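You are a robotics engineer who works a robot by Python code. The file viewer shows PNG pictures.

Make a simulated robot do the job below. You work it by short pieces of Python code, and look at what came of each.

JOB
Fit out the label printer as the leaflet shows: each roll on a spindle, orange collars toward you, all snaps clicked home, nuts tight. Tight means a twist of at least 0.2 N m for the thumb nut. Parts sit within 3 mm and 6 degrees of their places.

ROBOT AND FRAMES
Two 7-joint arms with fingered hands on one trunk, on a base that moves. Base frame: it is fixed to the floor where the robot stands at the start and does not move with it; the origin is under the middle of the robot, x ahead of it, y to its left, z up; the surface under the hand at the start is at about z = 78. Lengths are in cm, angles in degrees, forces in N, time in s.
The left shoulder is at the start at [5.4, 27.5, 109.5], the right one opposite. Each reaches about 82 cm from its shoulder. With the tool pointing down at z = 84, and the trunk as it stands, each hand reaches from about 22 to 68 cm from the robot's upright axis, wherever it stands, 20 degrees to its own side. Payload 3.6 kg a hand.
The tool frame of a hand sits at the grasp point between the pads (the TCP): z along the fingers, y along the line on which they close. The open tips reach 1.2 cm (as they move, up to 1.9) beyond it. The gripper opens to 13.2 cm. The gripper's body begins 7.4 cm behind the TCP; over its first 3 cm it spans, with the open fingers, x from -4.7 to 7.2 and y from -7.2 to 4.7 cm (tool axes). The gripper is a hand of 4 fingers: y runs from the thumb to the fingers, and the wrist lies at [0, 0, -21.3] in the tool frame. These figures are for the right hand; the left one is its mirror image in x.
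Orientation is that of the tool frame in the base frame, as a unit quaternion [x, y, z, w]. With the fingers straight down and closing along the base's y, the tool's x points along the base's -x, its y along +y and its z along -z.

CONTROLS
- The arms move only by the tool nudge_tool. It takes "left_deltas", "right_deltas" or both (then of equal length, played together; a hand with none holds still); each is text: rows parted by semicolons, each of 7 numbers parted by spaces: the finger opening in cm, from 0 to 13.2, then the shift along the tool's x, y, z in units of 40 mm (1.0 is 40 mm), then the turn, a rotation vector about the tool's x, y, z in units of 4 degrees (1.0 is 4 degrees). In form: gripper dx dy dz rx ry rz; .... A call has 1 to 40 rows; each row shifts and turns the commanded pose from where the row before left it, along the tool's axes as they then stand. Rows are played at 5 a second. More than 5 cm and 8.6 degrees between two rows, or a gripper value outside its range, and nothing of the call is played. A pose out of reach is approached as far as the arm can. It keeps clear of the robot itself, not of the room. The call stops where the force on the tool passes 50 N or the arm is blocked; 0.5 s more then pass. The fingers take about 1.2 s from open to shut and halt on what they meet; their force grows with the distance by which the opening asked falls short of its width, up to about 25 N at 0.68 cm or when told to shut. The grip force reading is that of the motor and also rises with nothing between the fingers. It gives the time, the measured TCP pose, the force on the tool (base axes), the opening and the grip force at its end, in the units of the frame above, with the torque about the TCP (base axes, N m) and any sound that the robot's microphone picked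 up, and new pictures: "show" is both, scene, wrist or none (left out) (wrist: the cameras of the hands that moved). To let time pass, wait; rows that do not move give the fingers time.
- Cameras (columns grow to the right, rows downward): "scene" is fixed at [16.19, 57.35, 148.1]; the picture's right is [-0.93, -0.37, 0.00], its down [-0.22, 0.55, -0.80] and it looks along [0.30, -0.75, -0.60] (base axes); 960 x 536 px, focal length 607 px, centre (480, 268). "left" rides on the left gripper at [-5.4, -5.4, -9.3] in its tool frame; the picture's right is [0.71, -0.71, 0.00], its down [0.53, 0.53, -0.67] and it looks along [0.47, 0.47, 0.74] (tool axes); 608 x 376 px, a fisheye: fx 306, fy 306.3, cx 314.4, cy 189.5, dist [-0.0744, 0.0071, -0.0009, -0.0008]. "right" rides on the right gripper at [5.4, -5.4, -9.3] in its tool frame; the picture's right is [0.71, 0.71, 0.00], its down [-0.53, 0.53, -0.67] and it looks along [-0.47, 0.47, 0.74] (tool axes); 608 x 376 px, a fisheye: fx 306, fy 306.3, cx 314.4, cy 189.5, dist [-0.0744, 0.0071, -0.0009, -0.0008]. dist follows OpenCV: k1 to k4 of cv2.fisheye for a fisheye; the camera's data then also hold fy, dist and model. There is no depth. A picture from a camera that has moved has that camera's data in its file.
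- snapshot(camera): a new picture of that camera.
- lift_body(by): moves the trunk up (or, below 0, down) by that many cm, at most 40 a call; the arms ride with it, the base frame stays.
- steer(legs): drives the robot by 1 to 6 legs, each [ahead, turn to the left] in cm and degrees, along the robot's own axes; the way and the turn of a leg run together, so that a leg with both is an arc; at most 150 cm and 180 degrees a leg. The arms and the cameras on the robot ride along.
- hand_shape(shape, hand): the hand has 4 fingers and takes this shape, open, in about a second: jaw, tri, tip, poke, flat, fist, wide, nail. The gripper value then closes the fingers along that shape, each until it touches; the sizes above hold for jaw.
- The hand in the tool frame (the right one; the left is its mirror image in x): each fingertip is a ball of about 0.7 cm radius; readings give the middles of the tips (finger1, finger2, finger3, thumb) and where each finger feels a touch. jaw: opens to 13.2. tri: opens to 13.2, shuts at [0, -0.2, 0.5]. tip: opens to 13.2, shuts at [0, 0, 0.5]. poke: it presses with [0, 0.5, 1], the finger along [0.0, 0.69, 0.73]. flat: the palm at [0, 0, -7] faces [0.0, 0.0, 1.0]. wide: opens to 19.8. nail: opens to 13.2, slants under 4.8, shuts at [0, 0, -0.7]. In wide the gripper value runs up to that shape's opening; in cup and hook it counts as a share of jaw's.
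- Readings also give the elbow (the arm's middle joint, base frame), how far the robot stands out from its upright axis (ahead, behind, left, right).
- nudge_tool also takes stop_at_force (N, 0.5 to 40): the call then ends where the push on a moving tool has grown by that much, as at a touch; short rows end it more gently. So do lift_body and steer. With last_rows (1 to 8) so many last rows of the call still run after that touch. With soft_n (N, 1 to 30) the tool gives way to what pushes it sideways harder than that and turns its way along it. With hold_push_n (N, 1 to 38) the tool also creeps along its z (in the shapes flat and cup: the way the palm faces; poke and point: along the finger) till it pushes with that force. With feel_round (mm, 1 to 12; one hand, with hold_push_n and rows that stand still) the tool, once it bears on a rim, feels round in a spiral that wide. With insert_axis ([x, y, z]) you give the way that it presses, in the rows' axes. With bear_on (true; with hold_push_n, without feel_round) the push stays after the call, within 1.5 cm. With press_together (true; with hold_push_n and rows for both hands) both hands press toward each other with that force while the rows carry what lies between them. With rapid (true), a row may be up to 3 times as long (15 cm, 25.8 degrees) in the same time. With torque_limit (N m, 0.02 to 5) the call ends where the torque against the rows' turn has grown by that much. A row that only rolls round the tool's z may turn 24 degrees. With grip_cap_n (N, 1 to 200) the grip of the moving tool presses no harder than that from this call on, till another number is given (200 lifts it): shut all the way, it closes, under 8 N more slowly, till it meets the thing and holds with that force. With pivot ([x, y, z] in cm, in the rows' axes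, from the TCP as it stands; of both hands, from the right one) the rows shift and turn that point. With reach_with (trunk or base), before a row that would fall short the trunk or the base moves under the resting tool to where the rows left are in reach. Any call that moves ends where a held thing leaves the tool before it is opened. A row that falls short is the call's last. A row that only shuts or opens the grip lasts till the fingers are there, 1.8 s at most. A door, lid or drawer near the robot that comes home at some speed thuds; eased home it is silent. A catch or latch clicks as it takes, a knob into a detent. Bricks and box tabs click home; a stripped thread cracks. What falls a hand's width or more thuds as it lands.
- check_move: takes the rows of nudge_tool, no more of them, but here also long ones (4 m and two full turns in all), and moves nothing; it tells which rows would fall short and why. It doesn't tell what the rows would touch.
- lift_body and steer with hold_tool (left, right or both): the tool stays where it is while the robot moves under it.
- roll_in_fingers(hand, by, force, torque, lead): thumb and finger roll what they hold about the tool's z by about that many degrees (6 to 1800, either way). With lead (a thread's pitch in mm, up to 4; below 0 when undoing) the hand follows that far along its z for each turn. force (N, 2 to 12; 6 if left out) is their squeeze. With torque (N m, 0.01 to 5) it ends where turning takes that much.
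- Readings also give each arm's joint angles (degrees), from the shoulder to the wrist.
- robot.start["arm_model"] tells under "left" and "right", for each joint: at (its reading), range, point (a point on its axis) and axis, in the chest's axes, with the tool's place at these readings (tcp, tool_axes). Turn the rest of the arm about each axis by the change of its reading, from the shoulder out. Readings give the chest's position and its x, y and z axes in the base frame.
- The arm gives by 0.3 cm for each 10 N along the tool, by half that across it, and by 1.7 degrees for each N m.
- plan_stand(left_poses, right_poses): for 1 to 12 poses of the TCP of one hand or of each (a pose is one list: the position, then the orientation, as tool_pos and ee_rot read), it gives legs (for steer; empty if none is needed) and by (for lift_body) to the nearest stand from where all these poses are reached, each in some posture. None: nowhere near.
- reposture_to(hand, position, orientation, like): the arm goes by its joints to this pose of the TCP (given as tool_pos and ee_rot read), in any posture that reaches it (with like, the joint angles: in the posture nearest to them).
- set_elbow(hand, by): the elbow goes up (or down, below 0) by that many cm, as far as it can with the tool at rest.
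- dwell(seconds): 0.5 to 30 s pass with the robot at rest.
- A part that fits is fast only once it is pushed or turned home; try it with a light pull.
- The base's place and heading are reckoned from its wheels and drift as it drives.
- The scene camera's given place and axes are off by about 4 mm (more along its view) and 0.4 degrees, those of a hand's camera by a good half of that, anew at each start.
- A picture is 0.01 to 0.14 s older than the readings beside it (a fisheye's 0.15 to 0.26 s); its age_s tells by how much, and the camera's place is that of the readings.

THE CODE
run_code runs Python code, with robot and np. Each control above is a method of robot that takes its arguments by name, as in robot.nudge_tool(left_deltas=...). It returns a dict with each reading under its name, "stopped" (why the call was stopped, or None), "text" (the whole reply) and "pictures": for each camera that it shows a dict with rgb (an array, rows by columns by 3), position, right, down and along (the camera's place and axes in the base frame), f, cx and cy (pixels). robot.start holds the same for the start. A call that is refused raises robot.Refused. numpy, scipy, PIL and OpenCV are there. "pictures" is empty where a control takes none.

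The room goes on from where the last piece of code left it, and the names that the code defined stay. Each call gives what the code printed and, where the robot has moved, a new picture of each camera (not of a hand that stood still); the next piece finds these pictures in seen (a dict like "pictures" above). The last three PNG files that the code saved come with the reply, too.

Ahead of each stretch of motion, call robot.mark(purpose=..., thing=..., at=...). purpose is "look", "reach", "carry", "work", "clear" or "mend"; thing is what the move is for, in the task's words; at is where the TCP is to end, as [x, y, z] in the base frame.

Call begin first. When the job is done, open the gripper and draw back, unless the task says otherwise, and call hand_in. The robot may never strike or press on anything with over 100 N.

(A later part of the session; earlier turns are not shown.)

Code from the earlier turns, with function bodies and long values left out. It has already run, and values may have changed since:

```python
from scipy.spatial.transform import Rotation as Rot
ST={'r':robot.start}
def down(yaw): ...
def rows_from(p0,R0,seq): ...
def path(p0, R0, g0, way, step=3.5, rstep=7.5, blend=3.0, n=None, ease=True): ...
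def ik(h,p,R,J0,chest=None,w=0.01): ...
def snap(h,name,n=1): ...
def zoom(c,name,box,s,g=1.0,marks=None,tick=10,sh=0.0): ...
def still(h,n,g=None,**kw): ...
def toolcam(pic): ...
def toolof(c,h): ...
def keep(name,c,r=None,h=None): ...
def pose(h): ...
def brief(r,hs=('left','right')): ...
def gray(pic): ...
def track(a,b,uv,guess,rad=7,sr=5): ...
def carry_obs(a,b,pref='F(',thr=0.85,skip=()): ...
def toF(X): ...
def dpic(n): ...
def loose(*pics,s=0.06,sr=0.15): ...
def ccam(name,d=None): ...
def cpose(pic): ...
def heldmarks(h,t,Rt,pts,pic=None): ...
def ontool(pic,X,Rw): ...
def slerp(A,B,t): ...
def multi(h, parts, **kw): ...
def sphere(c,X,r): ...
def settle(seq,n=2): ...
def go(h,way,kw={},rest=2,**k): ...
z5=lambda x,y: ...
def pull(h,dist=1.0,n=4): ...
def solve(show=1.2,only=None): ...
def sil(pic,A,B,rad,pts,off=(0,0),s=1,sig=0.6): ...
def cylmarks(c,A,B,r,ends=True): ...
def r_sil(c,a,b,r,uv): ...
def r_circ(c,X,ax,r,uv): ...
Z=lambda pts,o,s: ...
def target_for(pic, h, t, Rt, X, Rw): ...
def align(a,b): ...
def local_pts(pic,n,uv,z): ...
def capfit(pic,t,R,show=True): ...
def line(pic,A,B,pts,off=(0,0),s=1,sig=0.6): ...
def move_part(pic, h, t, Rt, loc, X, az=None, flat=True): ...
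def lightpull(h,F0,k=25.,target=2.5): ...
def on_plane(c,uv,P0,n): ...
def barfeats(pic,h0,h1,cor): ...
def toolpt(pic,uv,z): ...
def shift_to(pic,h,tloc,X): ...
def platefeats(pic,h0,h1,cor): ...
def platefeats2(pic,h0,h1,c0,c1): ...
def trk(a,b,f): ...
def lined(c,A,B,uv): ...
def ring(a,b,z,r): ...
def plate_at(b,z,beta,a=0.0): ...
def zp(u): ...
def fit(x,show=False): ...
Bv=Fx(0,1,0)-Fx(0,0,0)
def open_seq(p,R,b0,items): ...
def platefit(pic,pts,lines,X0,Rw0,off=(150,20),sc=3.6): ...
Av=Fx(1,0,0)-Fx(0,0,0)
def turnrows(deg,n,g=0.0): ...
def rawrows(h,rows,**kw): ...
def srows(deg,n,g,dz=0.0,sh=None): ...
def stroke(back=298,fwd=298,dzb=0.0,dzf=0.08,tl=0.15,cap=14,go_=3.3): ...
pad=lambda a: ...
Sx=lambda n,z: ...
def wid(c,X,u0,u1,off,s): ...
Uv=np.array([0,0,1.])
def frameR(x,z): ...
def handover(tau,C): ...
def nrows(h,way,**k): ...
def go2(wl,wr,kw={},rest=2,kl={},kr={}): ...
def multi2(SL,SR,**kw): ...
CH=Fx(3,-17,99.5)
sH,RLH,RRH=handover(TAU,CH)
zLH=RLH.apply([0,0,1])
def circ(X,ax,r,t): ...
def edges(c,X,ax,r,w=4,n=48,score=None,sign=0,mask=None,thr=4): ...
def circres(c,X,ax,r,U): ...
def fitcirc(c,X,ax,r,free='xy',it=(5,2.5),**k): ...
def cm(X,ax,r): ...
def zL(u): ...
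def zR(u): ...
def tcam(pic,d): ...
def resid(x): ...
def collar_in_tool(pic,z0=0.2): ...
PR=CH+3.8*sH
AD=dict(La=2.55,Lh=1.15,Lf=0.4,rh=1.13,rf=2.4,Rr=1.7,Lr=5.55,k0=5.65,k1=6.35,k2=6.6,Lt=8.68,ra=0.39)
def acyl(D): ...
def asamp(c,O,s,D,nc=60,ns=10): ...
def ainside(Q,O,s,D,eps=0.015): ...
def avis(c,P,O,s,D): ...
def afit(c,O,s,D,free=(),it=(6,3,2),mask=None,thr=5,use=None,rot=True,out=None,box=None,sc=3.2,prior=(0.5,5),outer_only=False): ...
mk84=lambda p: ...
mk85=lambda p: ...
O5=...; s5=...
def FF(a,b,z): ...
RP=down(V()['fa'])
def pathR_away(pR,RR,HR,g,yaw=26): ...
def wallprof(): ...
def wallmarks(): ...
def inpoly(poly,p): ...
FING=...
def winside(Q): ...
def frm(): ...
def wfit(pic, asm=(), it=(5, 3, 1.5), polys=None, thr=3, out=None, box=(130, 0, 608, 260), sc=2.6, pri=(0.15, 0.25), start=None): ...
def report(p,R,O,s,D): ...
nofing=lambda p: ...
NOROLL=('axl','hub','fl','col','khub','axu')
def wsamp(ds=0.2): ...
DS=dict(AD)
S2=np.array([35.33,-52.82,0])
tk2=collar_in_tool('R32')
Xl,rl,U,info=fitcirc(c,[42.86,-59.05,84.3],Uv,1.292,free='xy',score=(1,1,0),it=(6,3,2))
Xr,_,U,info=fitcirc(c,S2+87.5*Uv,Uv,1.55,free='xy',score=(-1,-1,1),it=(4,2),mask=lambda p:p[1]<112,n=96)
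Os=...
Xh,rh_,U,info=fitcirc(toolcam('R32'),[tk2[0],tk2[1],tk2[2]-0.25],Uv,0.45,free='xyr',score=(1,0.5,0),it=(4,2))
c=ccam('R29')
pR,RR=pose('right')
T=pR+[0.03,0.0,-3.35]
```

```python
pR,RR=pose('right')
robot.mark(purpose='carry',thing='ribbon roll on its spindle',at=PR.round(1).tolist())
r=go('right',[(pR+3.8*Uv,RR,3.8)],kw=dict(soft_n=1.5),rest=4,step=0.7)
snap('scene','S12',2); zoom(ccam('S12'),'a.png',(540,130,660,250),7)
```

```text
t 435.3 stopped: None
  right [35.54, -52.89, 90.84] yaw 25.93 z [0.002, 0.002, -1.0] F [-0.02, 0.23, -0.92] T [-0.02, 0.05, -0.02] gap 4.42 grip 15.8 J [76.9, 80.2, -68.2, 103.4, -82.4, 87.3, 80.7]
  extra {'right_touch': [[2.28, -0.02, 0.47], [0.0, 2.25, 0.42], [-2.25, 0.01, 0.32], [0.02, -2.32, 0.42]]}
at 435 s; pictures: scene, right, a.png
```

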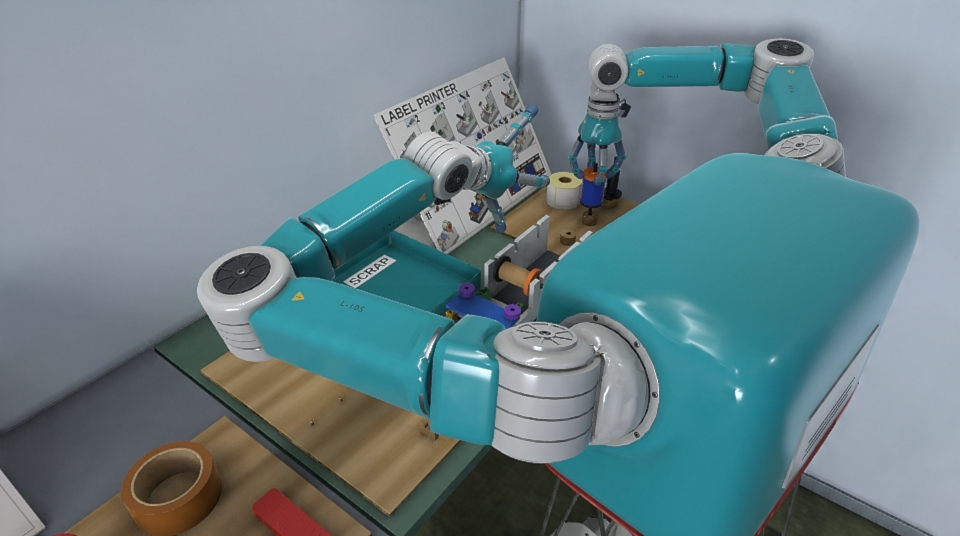

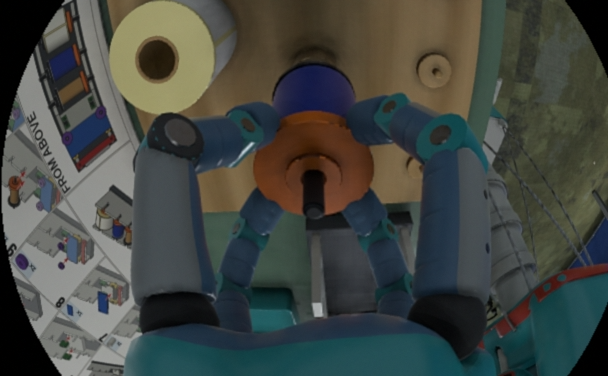

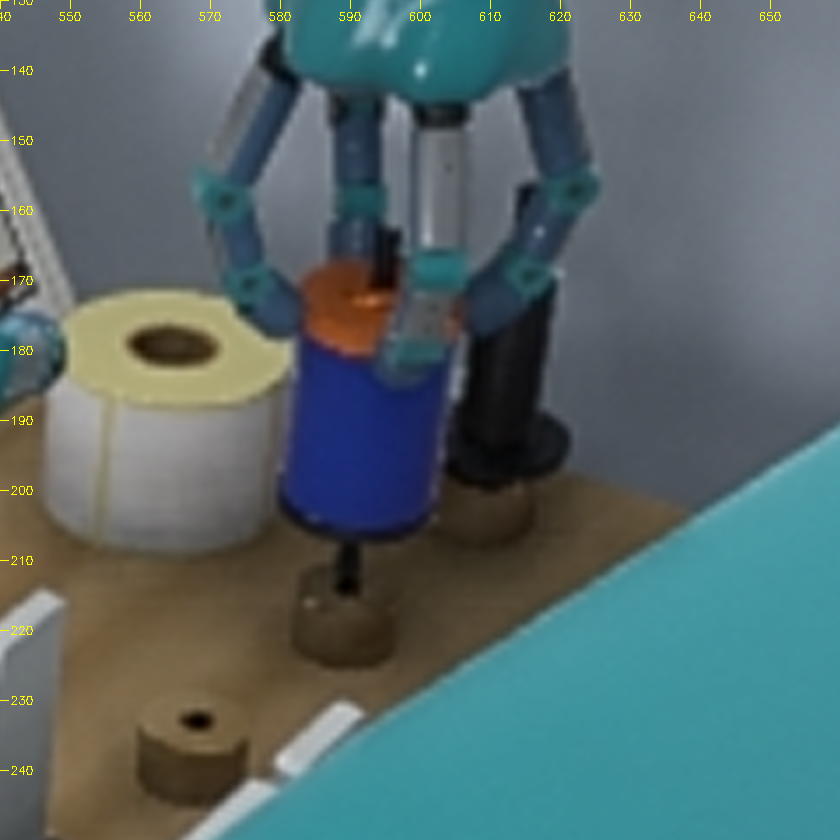

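```python
am=robot.start['arm_model']['left']
print(am if not isinstance(am,dict) else {k:(v if k!='joints' else [(j['at'],j['range']) for j in v]) for k,v in am.items()})
def lean(phi): return Rot.from_rotvec(np.radians(phi)*Av)*RP
print(lean(20).apply([0,0,1]),Bv)
pL,RL=pose('left')
for nm,b,z,phi in (('s2','bs2',86.44,20),('s3','bs3',85.45,25),('s3','bs3',85.45,35)):
    R=lean(phi); T=FF(0,b,z)-0.5*R.apply([0,0,1])
    sL=path(pL,RL,7,[(CH,RLH,7),(T+12*Uv,R,7),(T,R,7)],step=5,rstep=12)
    t=robot.check_move(left_deltas=rows_from(pL,RL,sL)); print(nm,phi,t['text'][:600])
```

```text
{'at': [102.22, 22.64, -61.87, 84.11, -81.35, 102.4, -5.63], 'range': [[-66.0, 170.0], [-23.0, 147.0], [-147.0, 147.0], [2.0, 144.0], [-164.0, 164.0], [-115.0, 115.0], [-172.0, 172.0]], 'point': [[1.89, 21.46, 0.14], [3.85, 27.55, 2.47], [12.96, 27.81, 4.63], [34.15, 25.58, 10.24], [37.73, 17.0, 12.88], [39.33, -2.04, 17.19], [39.68, -2.04, 11.71]], 'axis': [[0.0003, -0.9554, -0.2955], [-0.2126, -0.2888, 0.9335], [-0.9727, -0.0285, -0.2304], [0.2314, -0.1966, -0.9528], [-0.0818, 0.972, -0.2204], [0.9932, 0.0979, 0.0631], [-0.0634, 0.0001, 0.998]], 'slides': [False, False, False, False, False, False, False], 'tcp': [40.68, -2.04, -4.05], 'tool_axes': [[-0.998, 0.0001, -0.0634], [0.0001, 1.0, -0.0001], [0.0634, -0.0001, -0.998]]}
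[ 0.09  0.33 -0.94] [0.26 0.97 0.  ]
s2 20 left hand would fall short: row 11, 12, 13, 14, 15, 16 (row 11: the arm would meet the robot's body; short by 0.7 cm and 14.0 degrees; no clear posture reaches the last pose from here; it does with the base 10.0 cm ahead and 0.0 to the left and the trunk moved by -30.0; it does with the tool turned by [-14.0, 4.0, 0.0] degrees about the base axes; with reach_with the robot looks for a place from which the rows are in reach)
left fingertips at the last pose, as now bent (base frame): [[47.7, -28.0, 87.4], [39.9, -21.5, 87.7], [29.5, -23.2, 87.7], [37.9, -29.0, 85.0]]
s3 25 left hand would fall short: row 9, 10, 11, 12, 13, 14, 15, 16 (row 9: the arm would meet the robot's body; short by 0.4 cm and 14.0 degrees; no clear posture reaches the last pose from here; with reach_with the robot looks for a place from which the rows are in reach)
left fingertips at the last pose, as now bent (base frame): [[45.7, -35.2, 86.4], [37.9, -28.8, 87.0], [27.5, -30.5, 86.7], [36.0, -36.0, 83.7]]
s3 35 left hand would fall short: row 8, 9, 10, 11, 12, 13, 14, 15, 16, 17 (row 8: the arm would meet the robot's body; short by 0.1 cm and 4.0 degrees; no clear posture reaches the last pose from here; with reach_with the robot looks for a place from which the rows are in reach)
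left fingertips at the last pose, as now bent (base frame): [[45.7, -35.4, 86.3], [37.9, -29.1, 87.7], [27.5, -30.7, 86.5], [36.1, -35.6, 83.0]]
(h, J, chest=None)
at 435 s; pictures: scene
```

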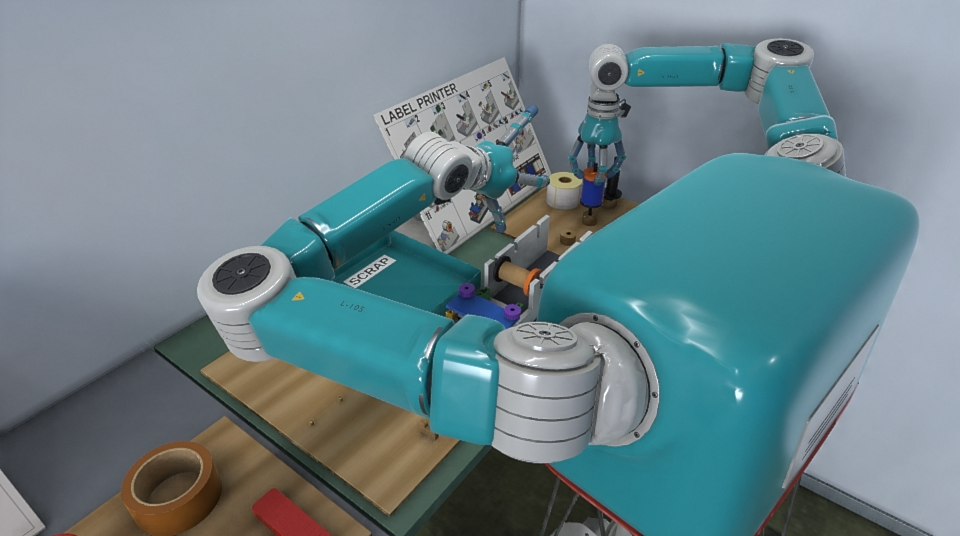

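```python
r0=robot.snapshot(camera='left'); rr=ST['r']; print(rr['chest position'],rr['chest axes'],rr['robot x, y, heading'],rr['left_elbow'],rr['right_elbow'])
pR,RR=pose('right')
def tst(b,z,phi,right=None):
    R=lean(phi); T=FF(0,b,z)-0.5*R.apply([0,0,1])
    sL=path(pL,RL,7,[(T+12*Uv,R,7),(T,R,7)],step=5,rstep=12,ease=False); kw={}
    if right is not None:
        sR=path(pR,RR,3.8,[(right,RR,3.8)],n=3,ease=False); sR=sR+[sR[-1]]*(len(sL)-3); kw['right_deltas']=rows_from(pR,RR,sR)
    t=robot.check_move(left_deltas=rows_from(pL,RL,sL),**kw); J,e=ik('left',T,R,np.array([99,17,-79,92,-85,83,12.])); print(b,phi,len(sL),J.round(0),round(e,2),'|',t['text'].split('\n')[0][:330])
for b,z in (('bs2',86.44),('bs3',85.45)):
    for phi in (0,10,20): tst(b,z,phi)
print()
for b,z in (('bs2',86.44),('bs3',85.45)):
    for phi in (0,20,35): tst(b,z,phi,np.array([28,-60,100.]))
```

```text
[9.49, -0.61, 107.31] [[0.915, -0.3986, -0.0628], [0.3994, 0.9168, 0.0001], [0.0575, -0.0251, 0.998]] [8.24, -0.02, -23.6] [55.27, 21.73, 108.01] [6.86, -58.66, 113.15]
bs2 0 12 [101.   7. -79.  77. -85.  84.   8.] 0.01 | every row is in reach
bs2 10 12 [104.  -1. -81.  64. -82.  93.   3.] 0.02 | left hand would fall short: row 10, 11, 12 (row 10: the arm would meet the robot's body; short by 2.5 cm and 8.0 degrees; the last pose is in reach with the trunk moved by -20.0 cm; with reach_with the robot looks for a place from which the rows are in reach)
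bs2 20 13 [106. -10. -82.  49. -81. 102.  -3.] 0.05 | left hand would fall short: row 9, 10, 11, 12, 13 (row 9: the arm would meet the robot's body; short by 0.4 cm and 8.0 degrees; no clear posture reaches the last pose from here; it does with the base 10.0 cm ahead and 0.0 to the left and the trunk moved by -30.0; it does with the tool turned by [-14.0, 4.0, 0.0] degrees about th
bs3 0 12 [104. -10. -78.  49. -84.  84.  -3.] 0.05 | left hand would fall short: row 8, 9, 10, 11, 12 (row 8: the arm would meet the robot's body; short by 0.3 cm and 3.0 degrees; no clear posture reaches the last pose from here; it does with the base 10.0 cm ahead and 0.0 to the left and the trunk moved by -30.0; it does with the tool turned by [-14.0, 4.0, 0.0] degrees about the
bs3 10 12 [109. -23. -82.  24. -79.  93. -14.] 0.46 | left hand would fall short: row 8, 9, 10, 11, 12 (row 8: the arm would meet the robot's body; short by 1.3 cm and 13.0 degrees; no clear posture reaches the last pose from here; it does with the tool turned by [-29.0, 8.0, 0.0] degrees about the base axes; with reach_with the robot looks for a place from which the rows are in re
bs3 20 13 [112. -23. -89.  27. -73.  97. -13.] 3.32 | left hand would fall short: row 7, 8, 9, 10, 11, 12, 13 (row 7: the arm would meet the robot's body; short by 0.3 cm and 3.0 degrees; no clear posture reaches the last pose from here; with reach_with the robot looks for a place from which the rows are in reach)

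bs2 0 12 [101.   7. -79.  77. -85.  84.   8.] 0.01 | every row is in reach
bs2 20 13 [106. -10. -82.  49. -81. 102.  -3.] 0.05 | left hand would fall short: row 9, 10, 11, 12, 13 (row 9: the arm would meet the robot's body; short by 0.4 cm and 8.0 degrees; no clear posture reaches the last pose from here; it does with the base 10.0 cm ahead and 0.0 to the left and the trunk moved by -30.0; it does with the tool turned by [-14.0, 4.0, 0.0] degrees about th
bs2 35 13 [109. -23. -89.  27. -79. 113. -14.] 1.76 | left hand would fall short: row 8, 9, 10, 11, 12, 13 (row 8: the arm would meet the robot's body; short by 0.6 cm and 12.0 degrees; no clear posture reaches the last pose from here; it does with the tool turned by [-29.0, 8.0, 0.0] degrees about the base axes; with reach_with the robot looks for a place from which the rows are i
bs3 0 12 [104. -10. -78.  49. -84.  84.  -3.] 0.05 | left hand would fall short: row 8, 9, 10, 11, 12 (row 8: the arm would meet the robot's body; short by 0.3 cm and 3.0 degrees; no clear posture reaches the last pose from here; it does with the base 10.0 cm ahead and 0.0 to the left and the trunk moved by -30.0; it does with the tool turned by [-14.0, 4.0, 0.0] degrees about the
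bs3 20 13 [112. -23. -89.  27. -73.  97. -13.] 3.32 | left hand would fall short: row 7, 8, 9, 10, 11, 12, 13 (row 7: the arm would meet the robot's body; short by 0.3 cm and 3.0 degrees; no clear posture reaches the last pose from here; with reach_with the robot looks for a place from which the rows are in reach)
bs3 35 13 [111. -23. -90.  30. -75. 106. -11.] 7.6 | left hand would fall short: row 7, 8, 9, 10, 11, 12, 13 (row 7: the arm would meet the robot's body; short by 1.2 cm and 13.0 degrees; no clear posture reaches the last pose from here; with reach_with the robot looks for a place from which the rows are in reach)
at 435 s; pictures: scene
```

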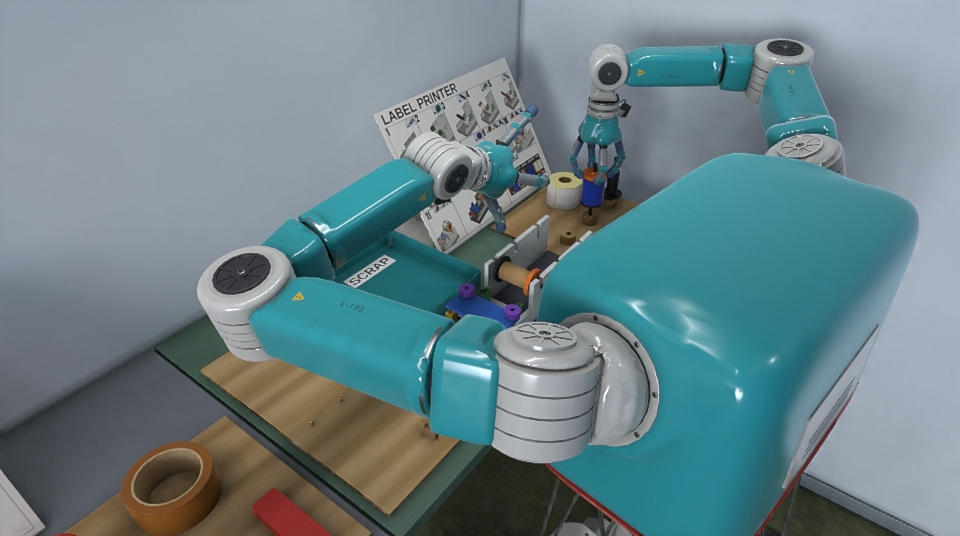

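```python
def P7(T,R): return list(map(float,T))+list(map(float,R.as_quat()))
def slotpose(b,z,phi):
    R=lean(phi); return FF(0,b,z)-0.5*R.apply([0,0,1]),R
for nm,ps in (('s2 15',[slotpose('bs2',86.44,15),slotpose('bs2',93,15)]),('s3 30',[slotpose('bs3',85.45,30),slotpose('bs3',93,30)])):
    t=robot.plan_stand(left_poses=[P7(*p) for p in ps]); print('left',nm,t['text'][:300])
    t=robot.plan_stand(right_poses=[P7(*p) for p in ps]); print('right',nm,t['text'][:300])
for b,z,phi in (('bs2',86.44,20),('bs3',85.45,35)):
    T,R=slotpose(b,z,phi); sR=path(pR,RR,3.8,[(pR+8*Uv,RR,3.8),(T+12*Uv,R,3.8),(T,R,3.8)],step=5,rstep=12,ease=False)
    t=robot.check_move(right_deltas=rows_from(pR,RR,sR)); J,e=ik('right',T,R,np.array([85,47,-74,84,-88,86,120.])); print(b,J.round(0),e,t['text'][:300])
for phi in (2,4,6): tst('bs2',86.44,phi)
```

```text
left s2 15 legs: [[0.0, -45.0], [10.61, 0.0], [0.0, 45.0]]
by: 0.0
right s2 15 legs: []
by: 0.0
left s3 30 legs: [[0.0, -71.6], [23.72, 0.0], [0.0, 71.6]]
by: 0.0
right s3 30 legs: []
by: 0.0
bs2 [ 76.  56. -68. 119. -86.  71. 159.] 0.02302505459339342 every row is in reach
right fingertips at the last pose, as now bent (base frame): [[36.1, -24.7, 86.3], [39.3, -23.0, 87.2], [41.3, -26.1, 86.3], [38.0, -27.9, 85.4]]
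bs3 [ 64.  72. -64. 117. -69.  58. 130.] 0.020974603176713603 every row is in reach
right fingertips at the last pose, as now bent (base frame): [[34.2, -31.9, 85.4], [37.3, -30.4, 86.9], [39.4, -33.3, 85.3], [36.2, -34.7, 83.8]]
bs2 2 12 [102.   5. -79.  74. -84.  85.   7.] 0.01 | every row is in reach
bs2 4 12 [102.   4. -80.  72. -83.  87.   6.] 0.01 | every row is in reach
bs2 6 12 [103.   2. -80.  70. -83.  89.   5.] 0.02 | every row is in reach
at 435 s; pictures: scene
```

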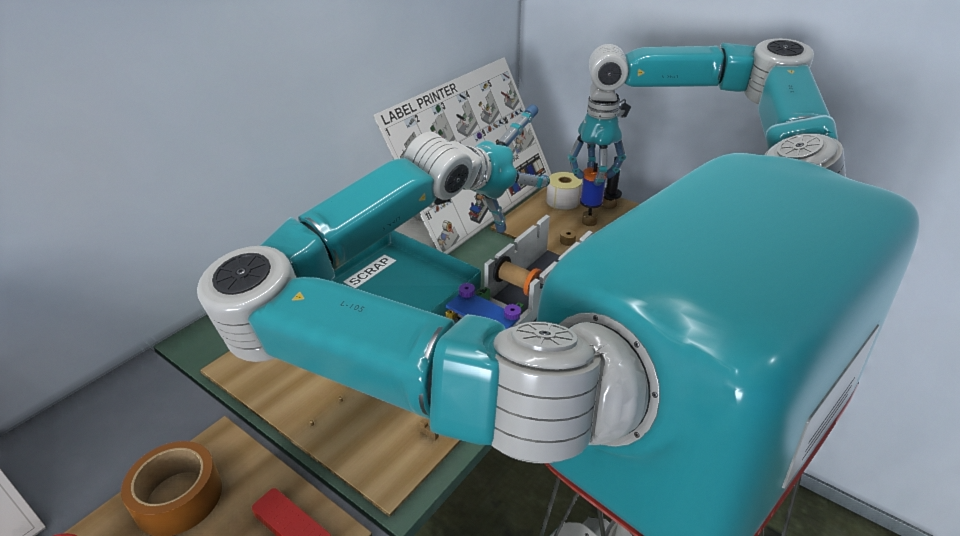

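```python
pL,RL=pose('left'); pR,RR=pose('right'); TL=np.array([40.14,-31.91,99.86])
sR=path(pR,RR,3.8,[(np.r_[pR[:2],98.5],RR,3.8),(PR,RRH,3.8)],step=2.2,rstep=5,blend=3.0)
sL=[(pL,RL,7.0)]*(len(sR)-2)+path(pL,RL,7.0,[(TL,RLH,6.4)],step=1.6)
print(len(sR),len(sL),[toF(q+Q.apply([0,0,9.7])).round(1).tolist() for q,Q,g in sR[::2]])
robot.mark(purpose='carry',thing='ribbon roll on its spindle',at=PR.round(1).tolist())
r=multi2(settle(sL,3),sR)
snap('left','L92',3); snap('right','R35',2)
AD2=dict(AD); AD2['Rr']=2.3
Oa,sa,Da=afit(toolcam('L92'),O5,s5,AD2,it=(8,4,2),mask=lambda p:mk85(p) and not inpoly([(345,85),(500,85),(500,200),(400,200),(345,130)],p),use=NOROLL,out='a.png',box=(180,50,440,290),sc=4.2,thr=3)
print('centre',Oa+2.75*sa)
```

```text
15 20 [[3.9, -38.1, 82.3], [3.9, -38.1, 86.3], [3.9, -36.1, 89.0], [3.7, -31.5, 90.1], [3.5, -26.7, 91.2], [3.3, -21.9, 92.3], [3.1, -17.1, 93.5], [3.0, -14.5, 94.2]]
t 440.0 stopped: None
  left [40.01, -31.73, 99.88] yaw 75.11 z [-0.233, -0.876, -0.421] F [-0.16, -0.22, -0.08] T [-0.03, 0.02, -0.04] gap 6.46 grip 0.0 J [83.5, 27.8, -64.9, 103.7, -110.6, 33.7, 107.2]
  right [39.5, -33.6, 102.99] yaw 32.95 z [0.106, 0.407, -0.907] F [0.18, 0.3, -1.23] T [-0.02, 0.0, 0.02] gap 4.42 grip 15.4 J [87.8, 70.0, -57.5, 107.6, -59.3, 83.5, 96.8]
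  extra {'right_touch': [[2.24, -0.03, 0.34], [-0.02, 2.31, 0.35], [-2.32, -0.01, 0.37], [0.01, -2.28, 0.42]]}
154/169 rms 0.36 O [-2.85  0.14  0.68] s [ 1. -0. -0.] {}
centre [-0.1   0.14  0.67]
at 440 s; pictures: scene, right, left, a.png
```

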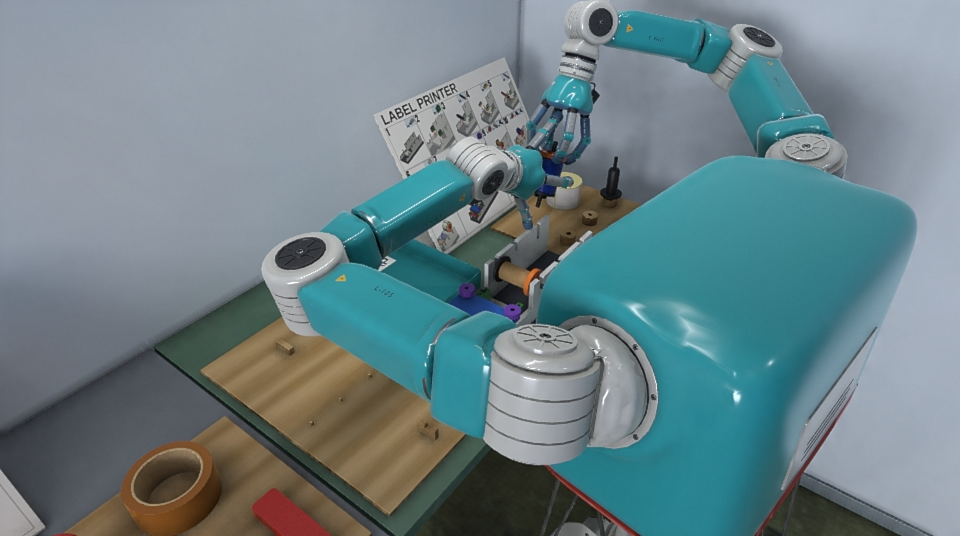

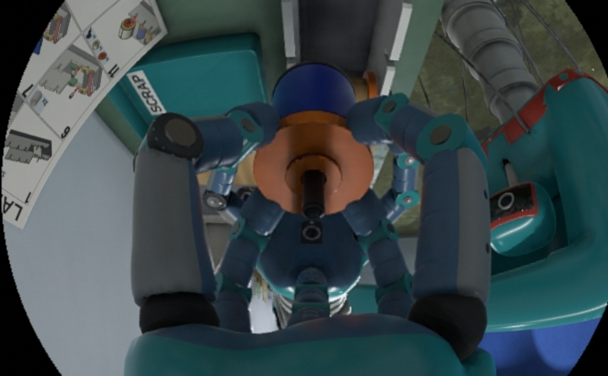

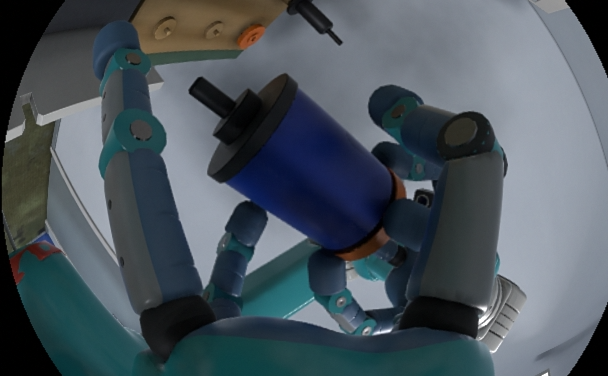

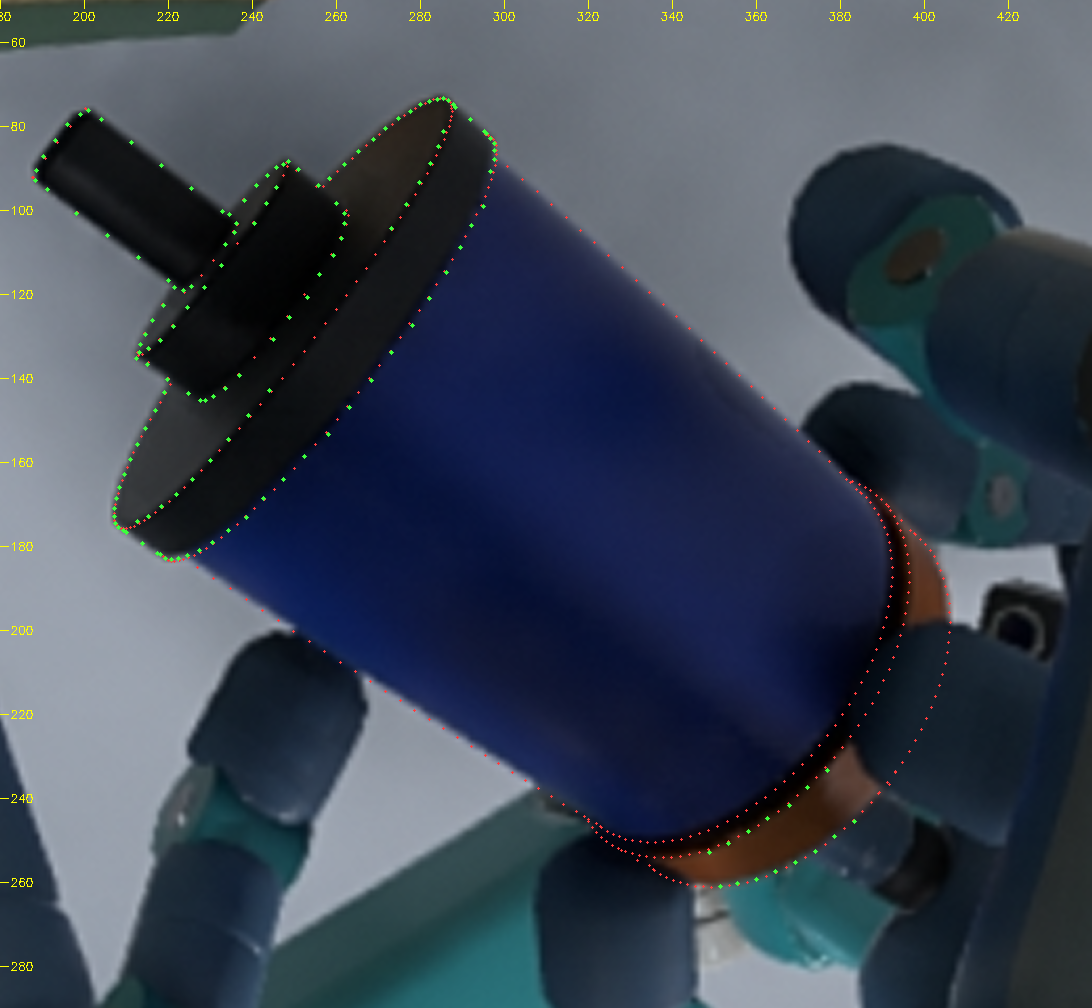

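```python
robot.mark(purpose='reach',thing='ribbon roll on its spindle',at=pose('left')[0].round(1).tolist())
r=rawrows('left',['5.4 -0.015 0.025 0.035 0 0 0']+['3.8 0 0 0 0 0 0']*4,grip_cap_n=14)
print(r['left_fingertips'],r['right_contact_force'],r['right_ft_torque'])
snap('left','L93',3)
Oa,sa,Da=afit(toolcam('L93'),Oa+[0.06,-0.1,-0.14],sa,AD2,it=(6,3,2),mask=lambda p:mk85(p) and not inpoly([(335,95),(500,95),(500,200),(390,200),(335,150)],p),use=NOROLL,out='a.png',box=(180,50,440,290),sc=4.2,thr=3)
print('centre',Oa+2.75*sa)
```

```text
t 442.0 stopped: None
  left [39.88, -31.86, 99.79] yaw 75.14 z [-0.233, -0.876, -0.423] F [-0.3, -0.13, -0.07] T [-0.01, 0.02, -0.03] gap 4.28 grip 13.8 J [83.4, 27.5, -64.9, 103.6, -111.0, 33.8, 107.4]
  extra {'left_touch': [None, [-0.04, 2.2, 0.42], None, [-0.01, -2.36, 0.44]], 'right_touch': [[2.32, 0.06, 0.39], [-0.06, 2.32, 0.46], [-2.29, 0.05, 0.4], [-0.03, -2.35, 0.42]]}
[[-7.75, -0.01, 0.32], [0.04, 2.57, 0.31], [7.87, -0.03, 0.19], [0.02, -2.64, 0.39]] [0.5, -0.2, -0.9] [-0.01, 0.03, 0.0]
148/168 rms 0.40 O [-2.79  0.03  0.47] s [1. 0. 0.] {}
centre [-0.04  0.04  0.47]
at 442 s; pictures: scene, left, a.png
```

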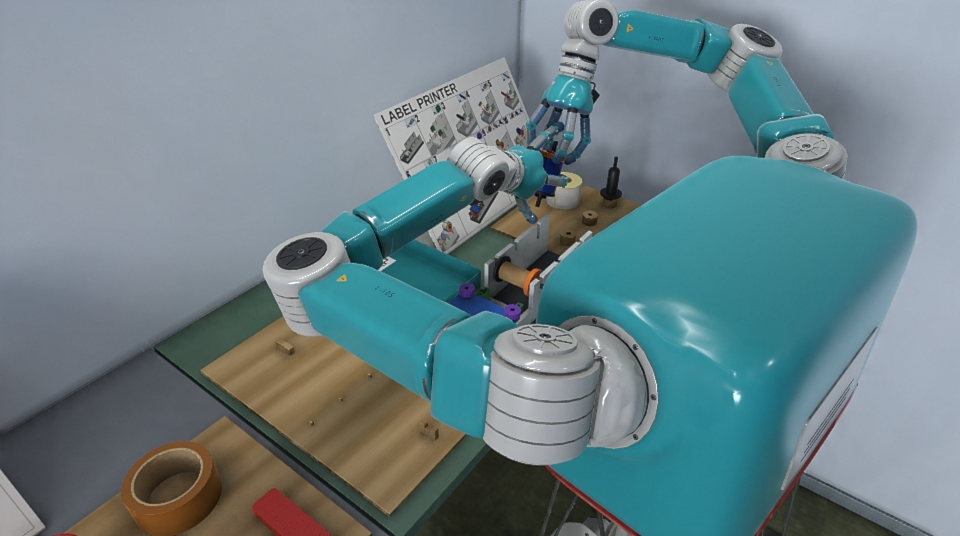

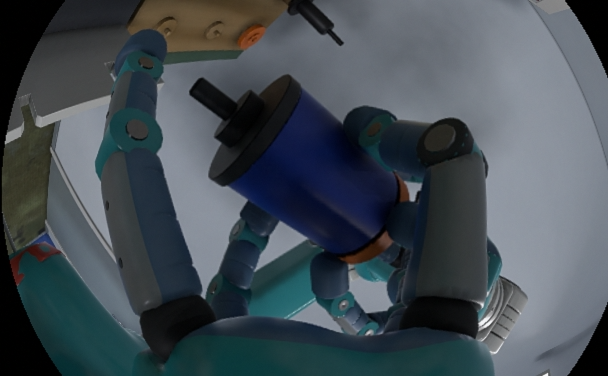

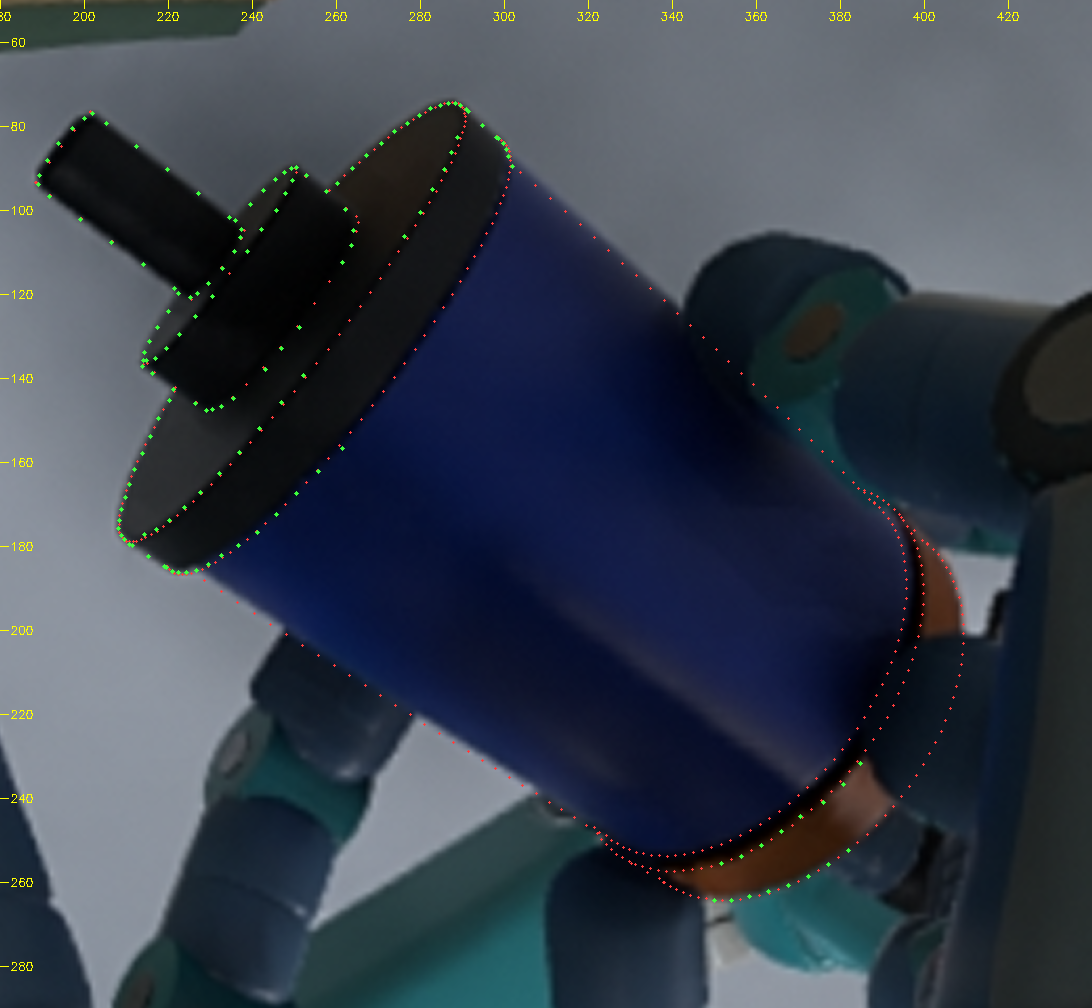

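```python
pL,RL=pose('left'); pR,RR=pose('right'); HR=np.array([42.87,-59.1,87.2])
R2=lean(6); T2=FF(0,'bs2',89.9)-R2.apply([0,0,0.5])
sR=[(pR,RR,6.6)]*2+path(pR,RR,6.6,[(pR+5.0*sH,RR,6.6),(pR+5.6*sH+6*zLH,RR,None),(np.array([42.6,-57.5,99.]),down(26),9.4),(np.array([HR[0],HR[1],93.]),down(26),9.4),(HR,down(26),9.4)],blend=1.5,step=2.6)
sL=[(pL,RL,3.8)]*7+path(pL,RL,3.8,[(T2+5.5*Uv,R2,3.8),(T2,R2,3.8)],blend=2.5,step=2.4,rstep=6.5)
n=max(len(sL),len(sR)); pad=lambda s: s+[s[-1]]*(n-len(s))
t=robot.check_move(left_deltas=rows_from(pL,RL,pad(sL)),right_deltas=rows_from(pR,RR,pad(sR))); print(len(sL),len(sR),t['text'][:500])
print(min((q+Q.apply([-8,0,0.3]))[2] for q,Q,g in sL[:-4]))
```

```text
28 20 every row is in reach
left fingertips at the last pose, as now bent (base frame): [[46.5, -27.4, 90.0], [39.7, -22.9, 90.1], [31.4, -23.3, 90.1], [38.3, -28.0, 89.6]]
right fingertips at the last pose, as now bent (base frame): [[40.5, -60.5, 86.5], [41.7, -56.9, 86.5], [45.3, -58.2, 86.5], [44.1, -61.8, 86.5]]
92.38951408664539
at 442 s; pictures: scene
```

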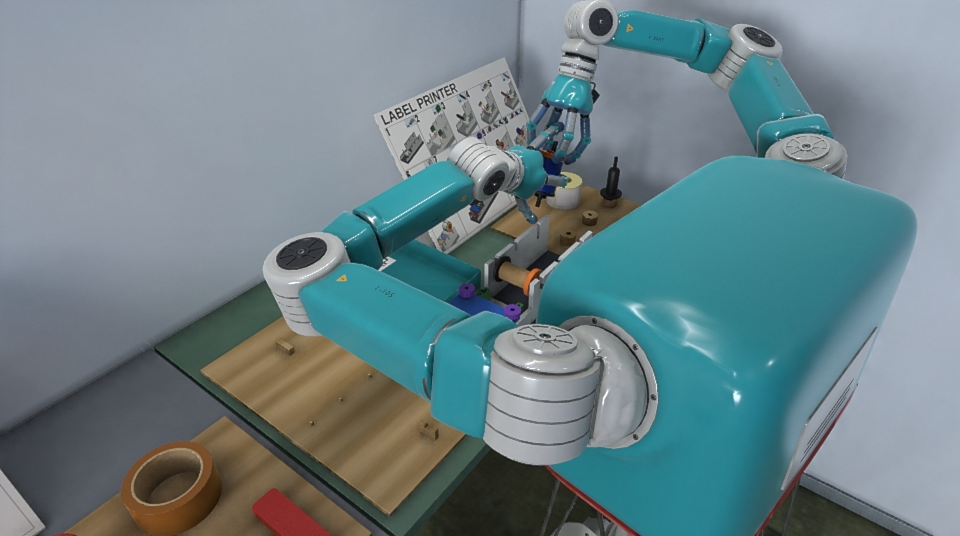

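```python
robot.mark(purpose='carry',thing='ribbon roll on its spindle',at=T2.round(1).tolist())
r=multi2(settle(sL,3),sR); print(r['left_fingertips'])
snap('left','L94',3); snap('right','R36',3)
FING2=[FING[0],[(338,100),(400,100),(460,112),(492,150),(500,376),(405,376),(412,180),(338,150)],[(236,195),(285,215),(262,300),(260,376),(200,376),(203,270)],FING[3]]
nof2=lambda p: not any(inpoly(g,p) for g in FING2)
Oa,sa,Da=afit(toolcam('L94'),Oa,sa,AD2,it=(7,3,2),mask=nof2,use=NOROLL,out='a.png',box=(180,50,440,290),sc=4.2,thr=3)
pa,Ra=wfit('L94',[(Oa,sa,Da)],out='b.png',polys=FING2); report(pa,Ra,Oa,sa,Da)
```

```text
t 449.1 stopped: None
  left [38.92, -25.42, 90.26] yaw -15.09 z [0.027, 0.096, -0.995] F [-0.23, 0.06, -0.01] T [0.01, 0.01, 0.01] gap 4.29 grip 14.3 J [107.0, 4.5, -78.7, 70.8, -78.7, 90.5, 5.3]
  right [42.91, -59.42, 87.06] yaw 25.79 z [-0.004, -0.002, -1.0] F [0.17, 0.08, 0.67] T [0.0, -0.04, -0.03] gap 9.27 grip 0.0 J [76.8, 65.7, -68.8, 73.6, -87.4, 88.0, 64.7]
  extra {'left_touch': [None, [-0.07, 2.27, 0.42], None, [-0.01, -2.25, 0.53]]}
[[-7.45, -0.09, 0.46], [0.04, 2.57, 0.31], [7.65, -0.02, 0.31], [0.02, -2.64, 0.39]]
146/173 rms 0.40 O [-2.92 -0.1   0.46] s [1.   0.01 0.02] {}
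walls 178/183 rms 0.38 corr [ 0.01  0.13 -0.07 -0.    0.17 -0.11] TCP in frame [  0.03 -10.63  90.19]
   far axle at wall [  4.75 -10.71  89.75]
   far hub end [  4.17 -10.7   89.75]
   mid [  0.2  -10.66  89.68]
   near hub end [ -3.77 -10.62  89.62]
   near axle at wall [ -4.35 -10.62  89.61]
at 449 s; pictures: scene, right, left, a.png, b.png
```

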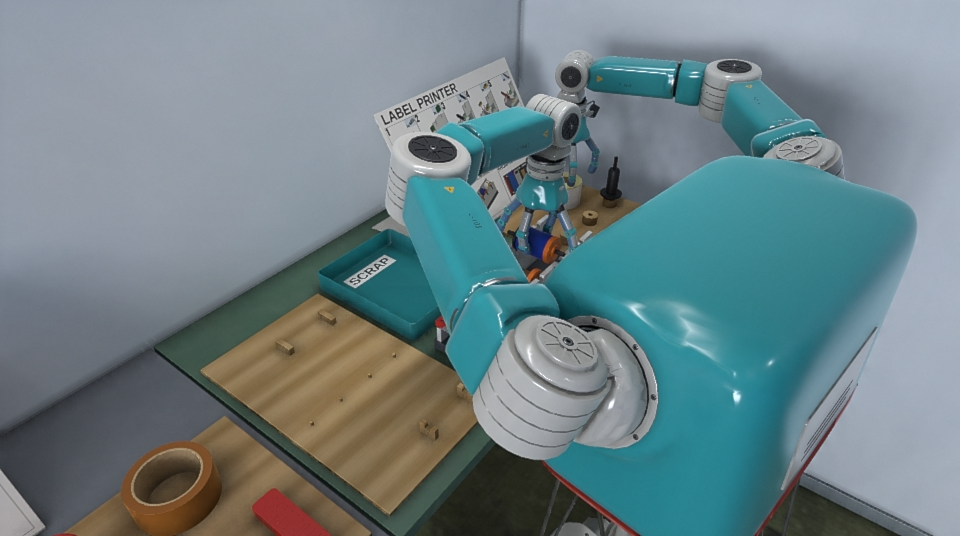

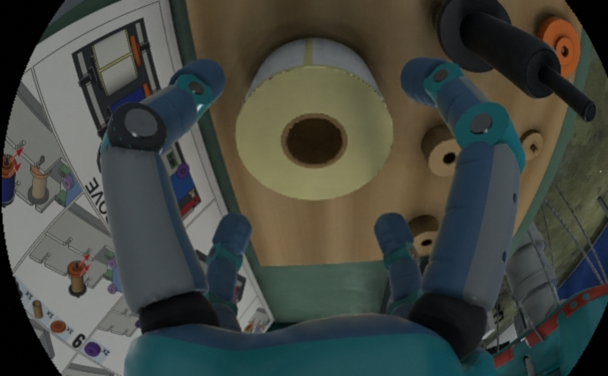

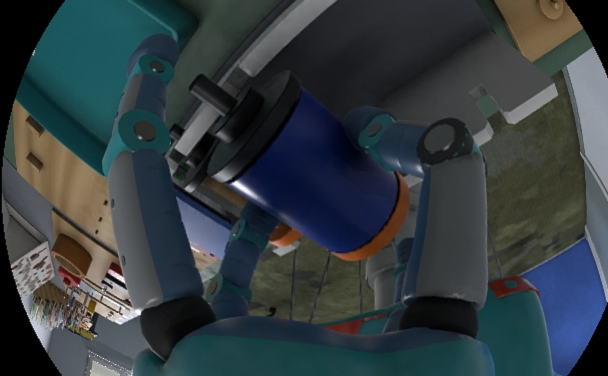

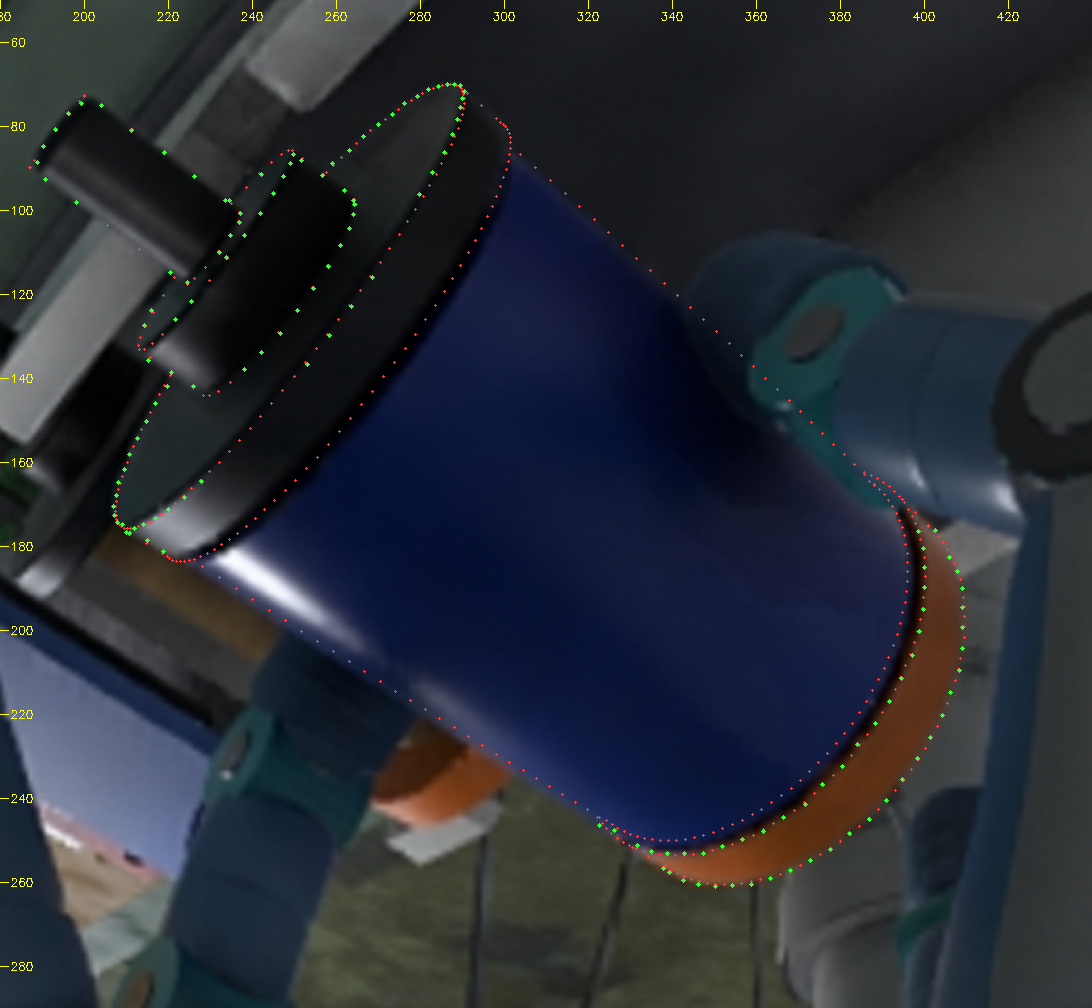

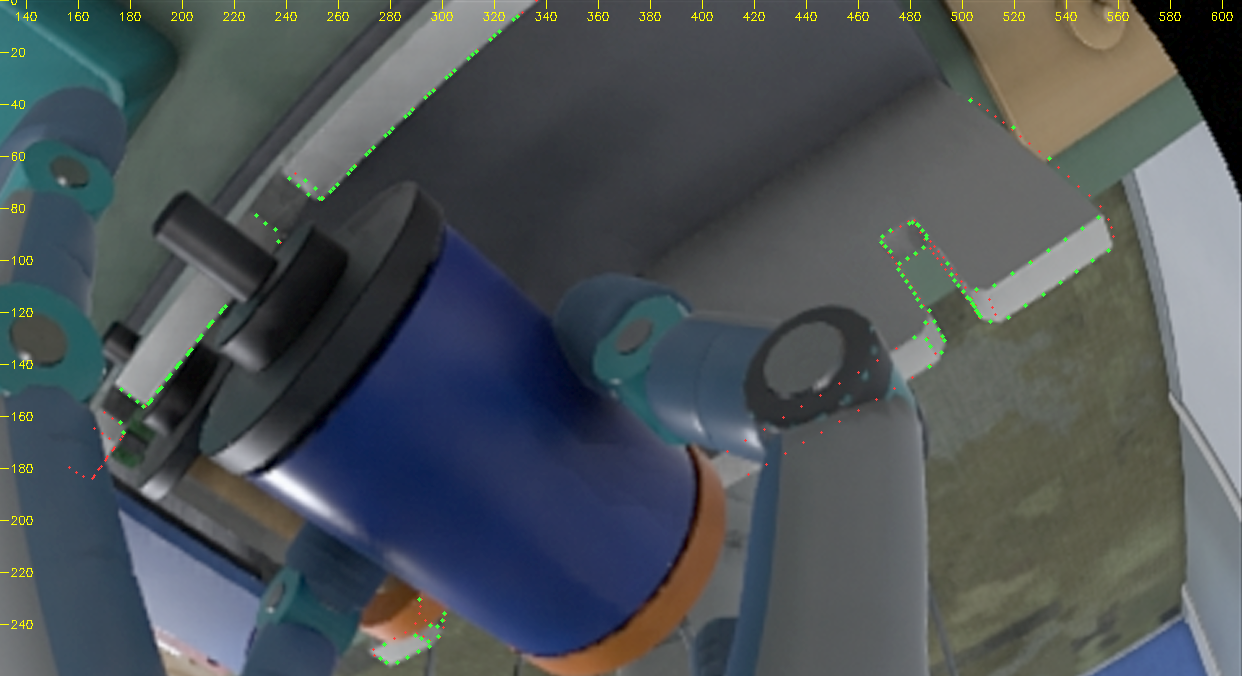

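```python
pL,RL=pose('left'); T=pL-0.19*Av-0.13*Bv
seq=[(T-0.08*Uv,RL,3.8),(T-0.2*Uv,RL,3.8),(T-0.3*Uv,RL,3.8)]+path(T-0.3*Uv,RL,3.8,[(T-3.1*Uv,RL,3.8)],step=0.4)+path(T-3.1*Uv,RL,3.8,[(T-3.7*Uv,RL,3.8)],n=4,ease=False)
t=robot.check_move(left_deltas=rows_from(pL,RL,seq)); print(t['text'][:200]); assert 'every row' in t['text']
robot.mark(purpose='carry',thing='ribbon roll on its spindle',at=(T-3.3*Uv).round(1).tolist())
r=multi('left',[settle(seq,2)],stop_at_force=2.5)
snap('left','L95',3)
Ob,sb,Db=afit(toolcam('L95'),Oa,sa,AD2,it=(6,3,2),mask=nof2,use=('fl','col','hub'),thr=3)
pa,Ra=wfit('L95',[(Ob,sb,Db)],out='b.png',polys=FING2); report(pa,Ra,Ob,sb,Db)
```

```text
every row is in reach
left fingertips at the last pose, as now bent (base frame): [[46.1, -27.5, 86.2], [39.5, -23.0, 86.5], [31.5, -23.5, 86.2], [38.1, -28.1, 85.9]]
t 453.9 stopped: stopped in row 18 (left hand): the force on the tool changed by as much as was asked; the commanded pose now lies on the row's line, as far along as the tool got
  left [38.72, -25.55, 86.82] yaw -15.18 z [0.029, 0.096, -0.995] F [-0.03, 0.38, 1.18] T [-0.03, 0.03, 0.02] gap 4.27 grip 14.4 J [104.2, 2.8, -81.3, 70.5, -80.9, 87.6, 5.7]
  extra {'left_touch': [None, [0.03, 2.22, 0.4], None, [0.1, -2.26, 0.51]], 'stopped in row 18 (left hand)': "the force on the tool changed by as much as was asked; the commanded pose now lies on the row's line, as far along as the tool got"}
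133/164 rms 0.38 O [-2.9  -0.01  0.34] s [1.   0.   0.01] {}
walls 196/208 rms 0.37 corr [-0.04  0.11 -0.08 -0.    0.45  0.09] TCP in frame [ -0.17 -10.84  86.75]
   far axle at wall [  4.52 -10.82  86.41]
   far hub end [  3.95 -10.82  86.41]
   mid [ -0.03 -10.8   86.37]
   near hub end [ -4.   -10.78  86.34]
   near axle at wall [ -4.58 -10.77  86.33]
at 454 s; pictures: scene, left, b.png
```

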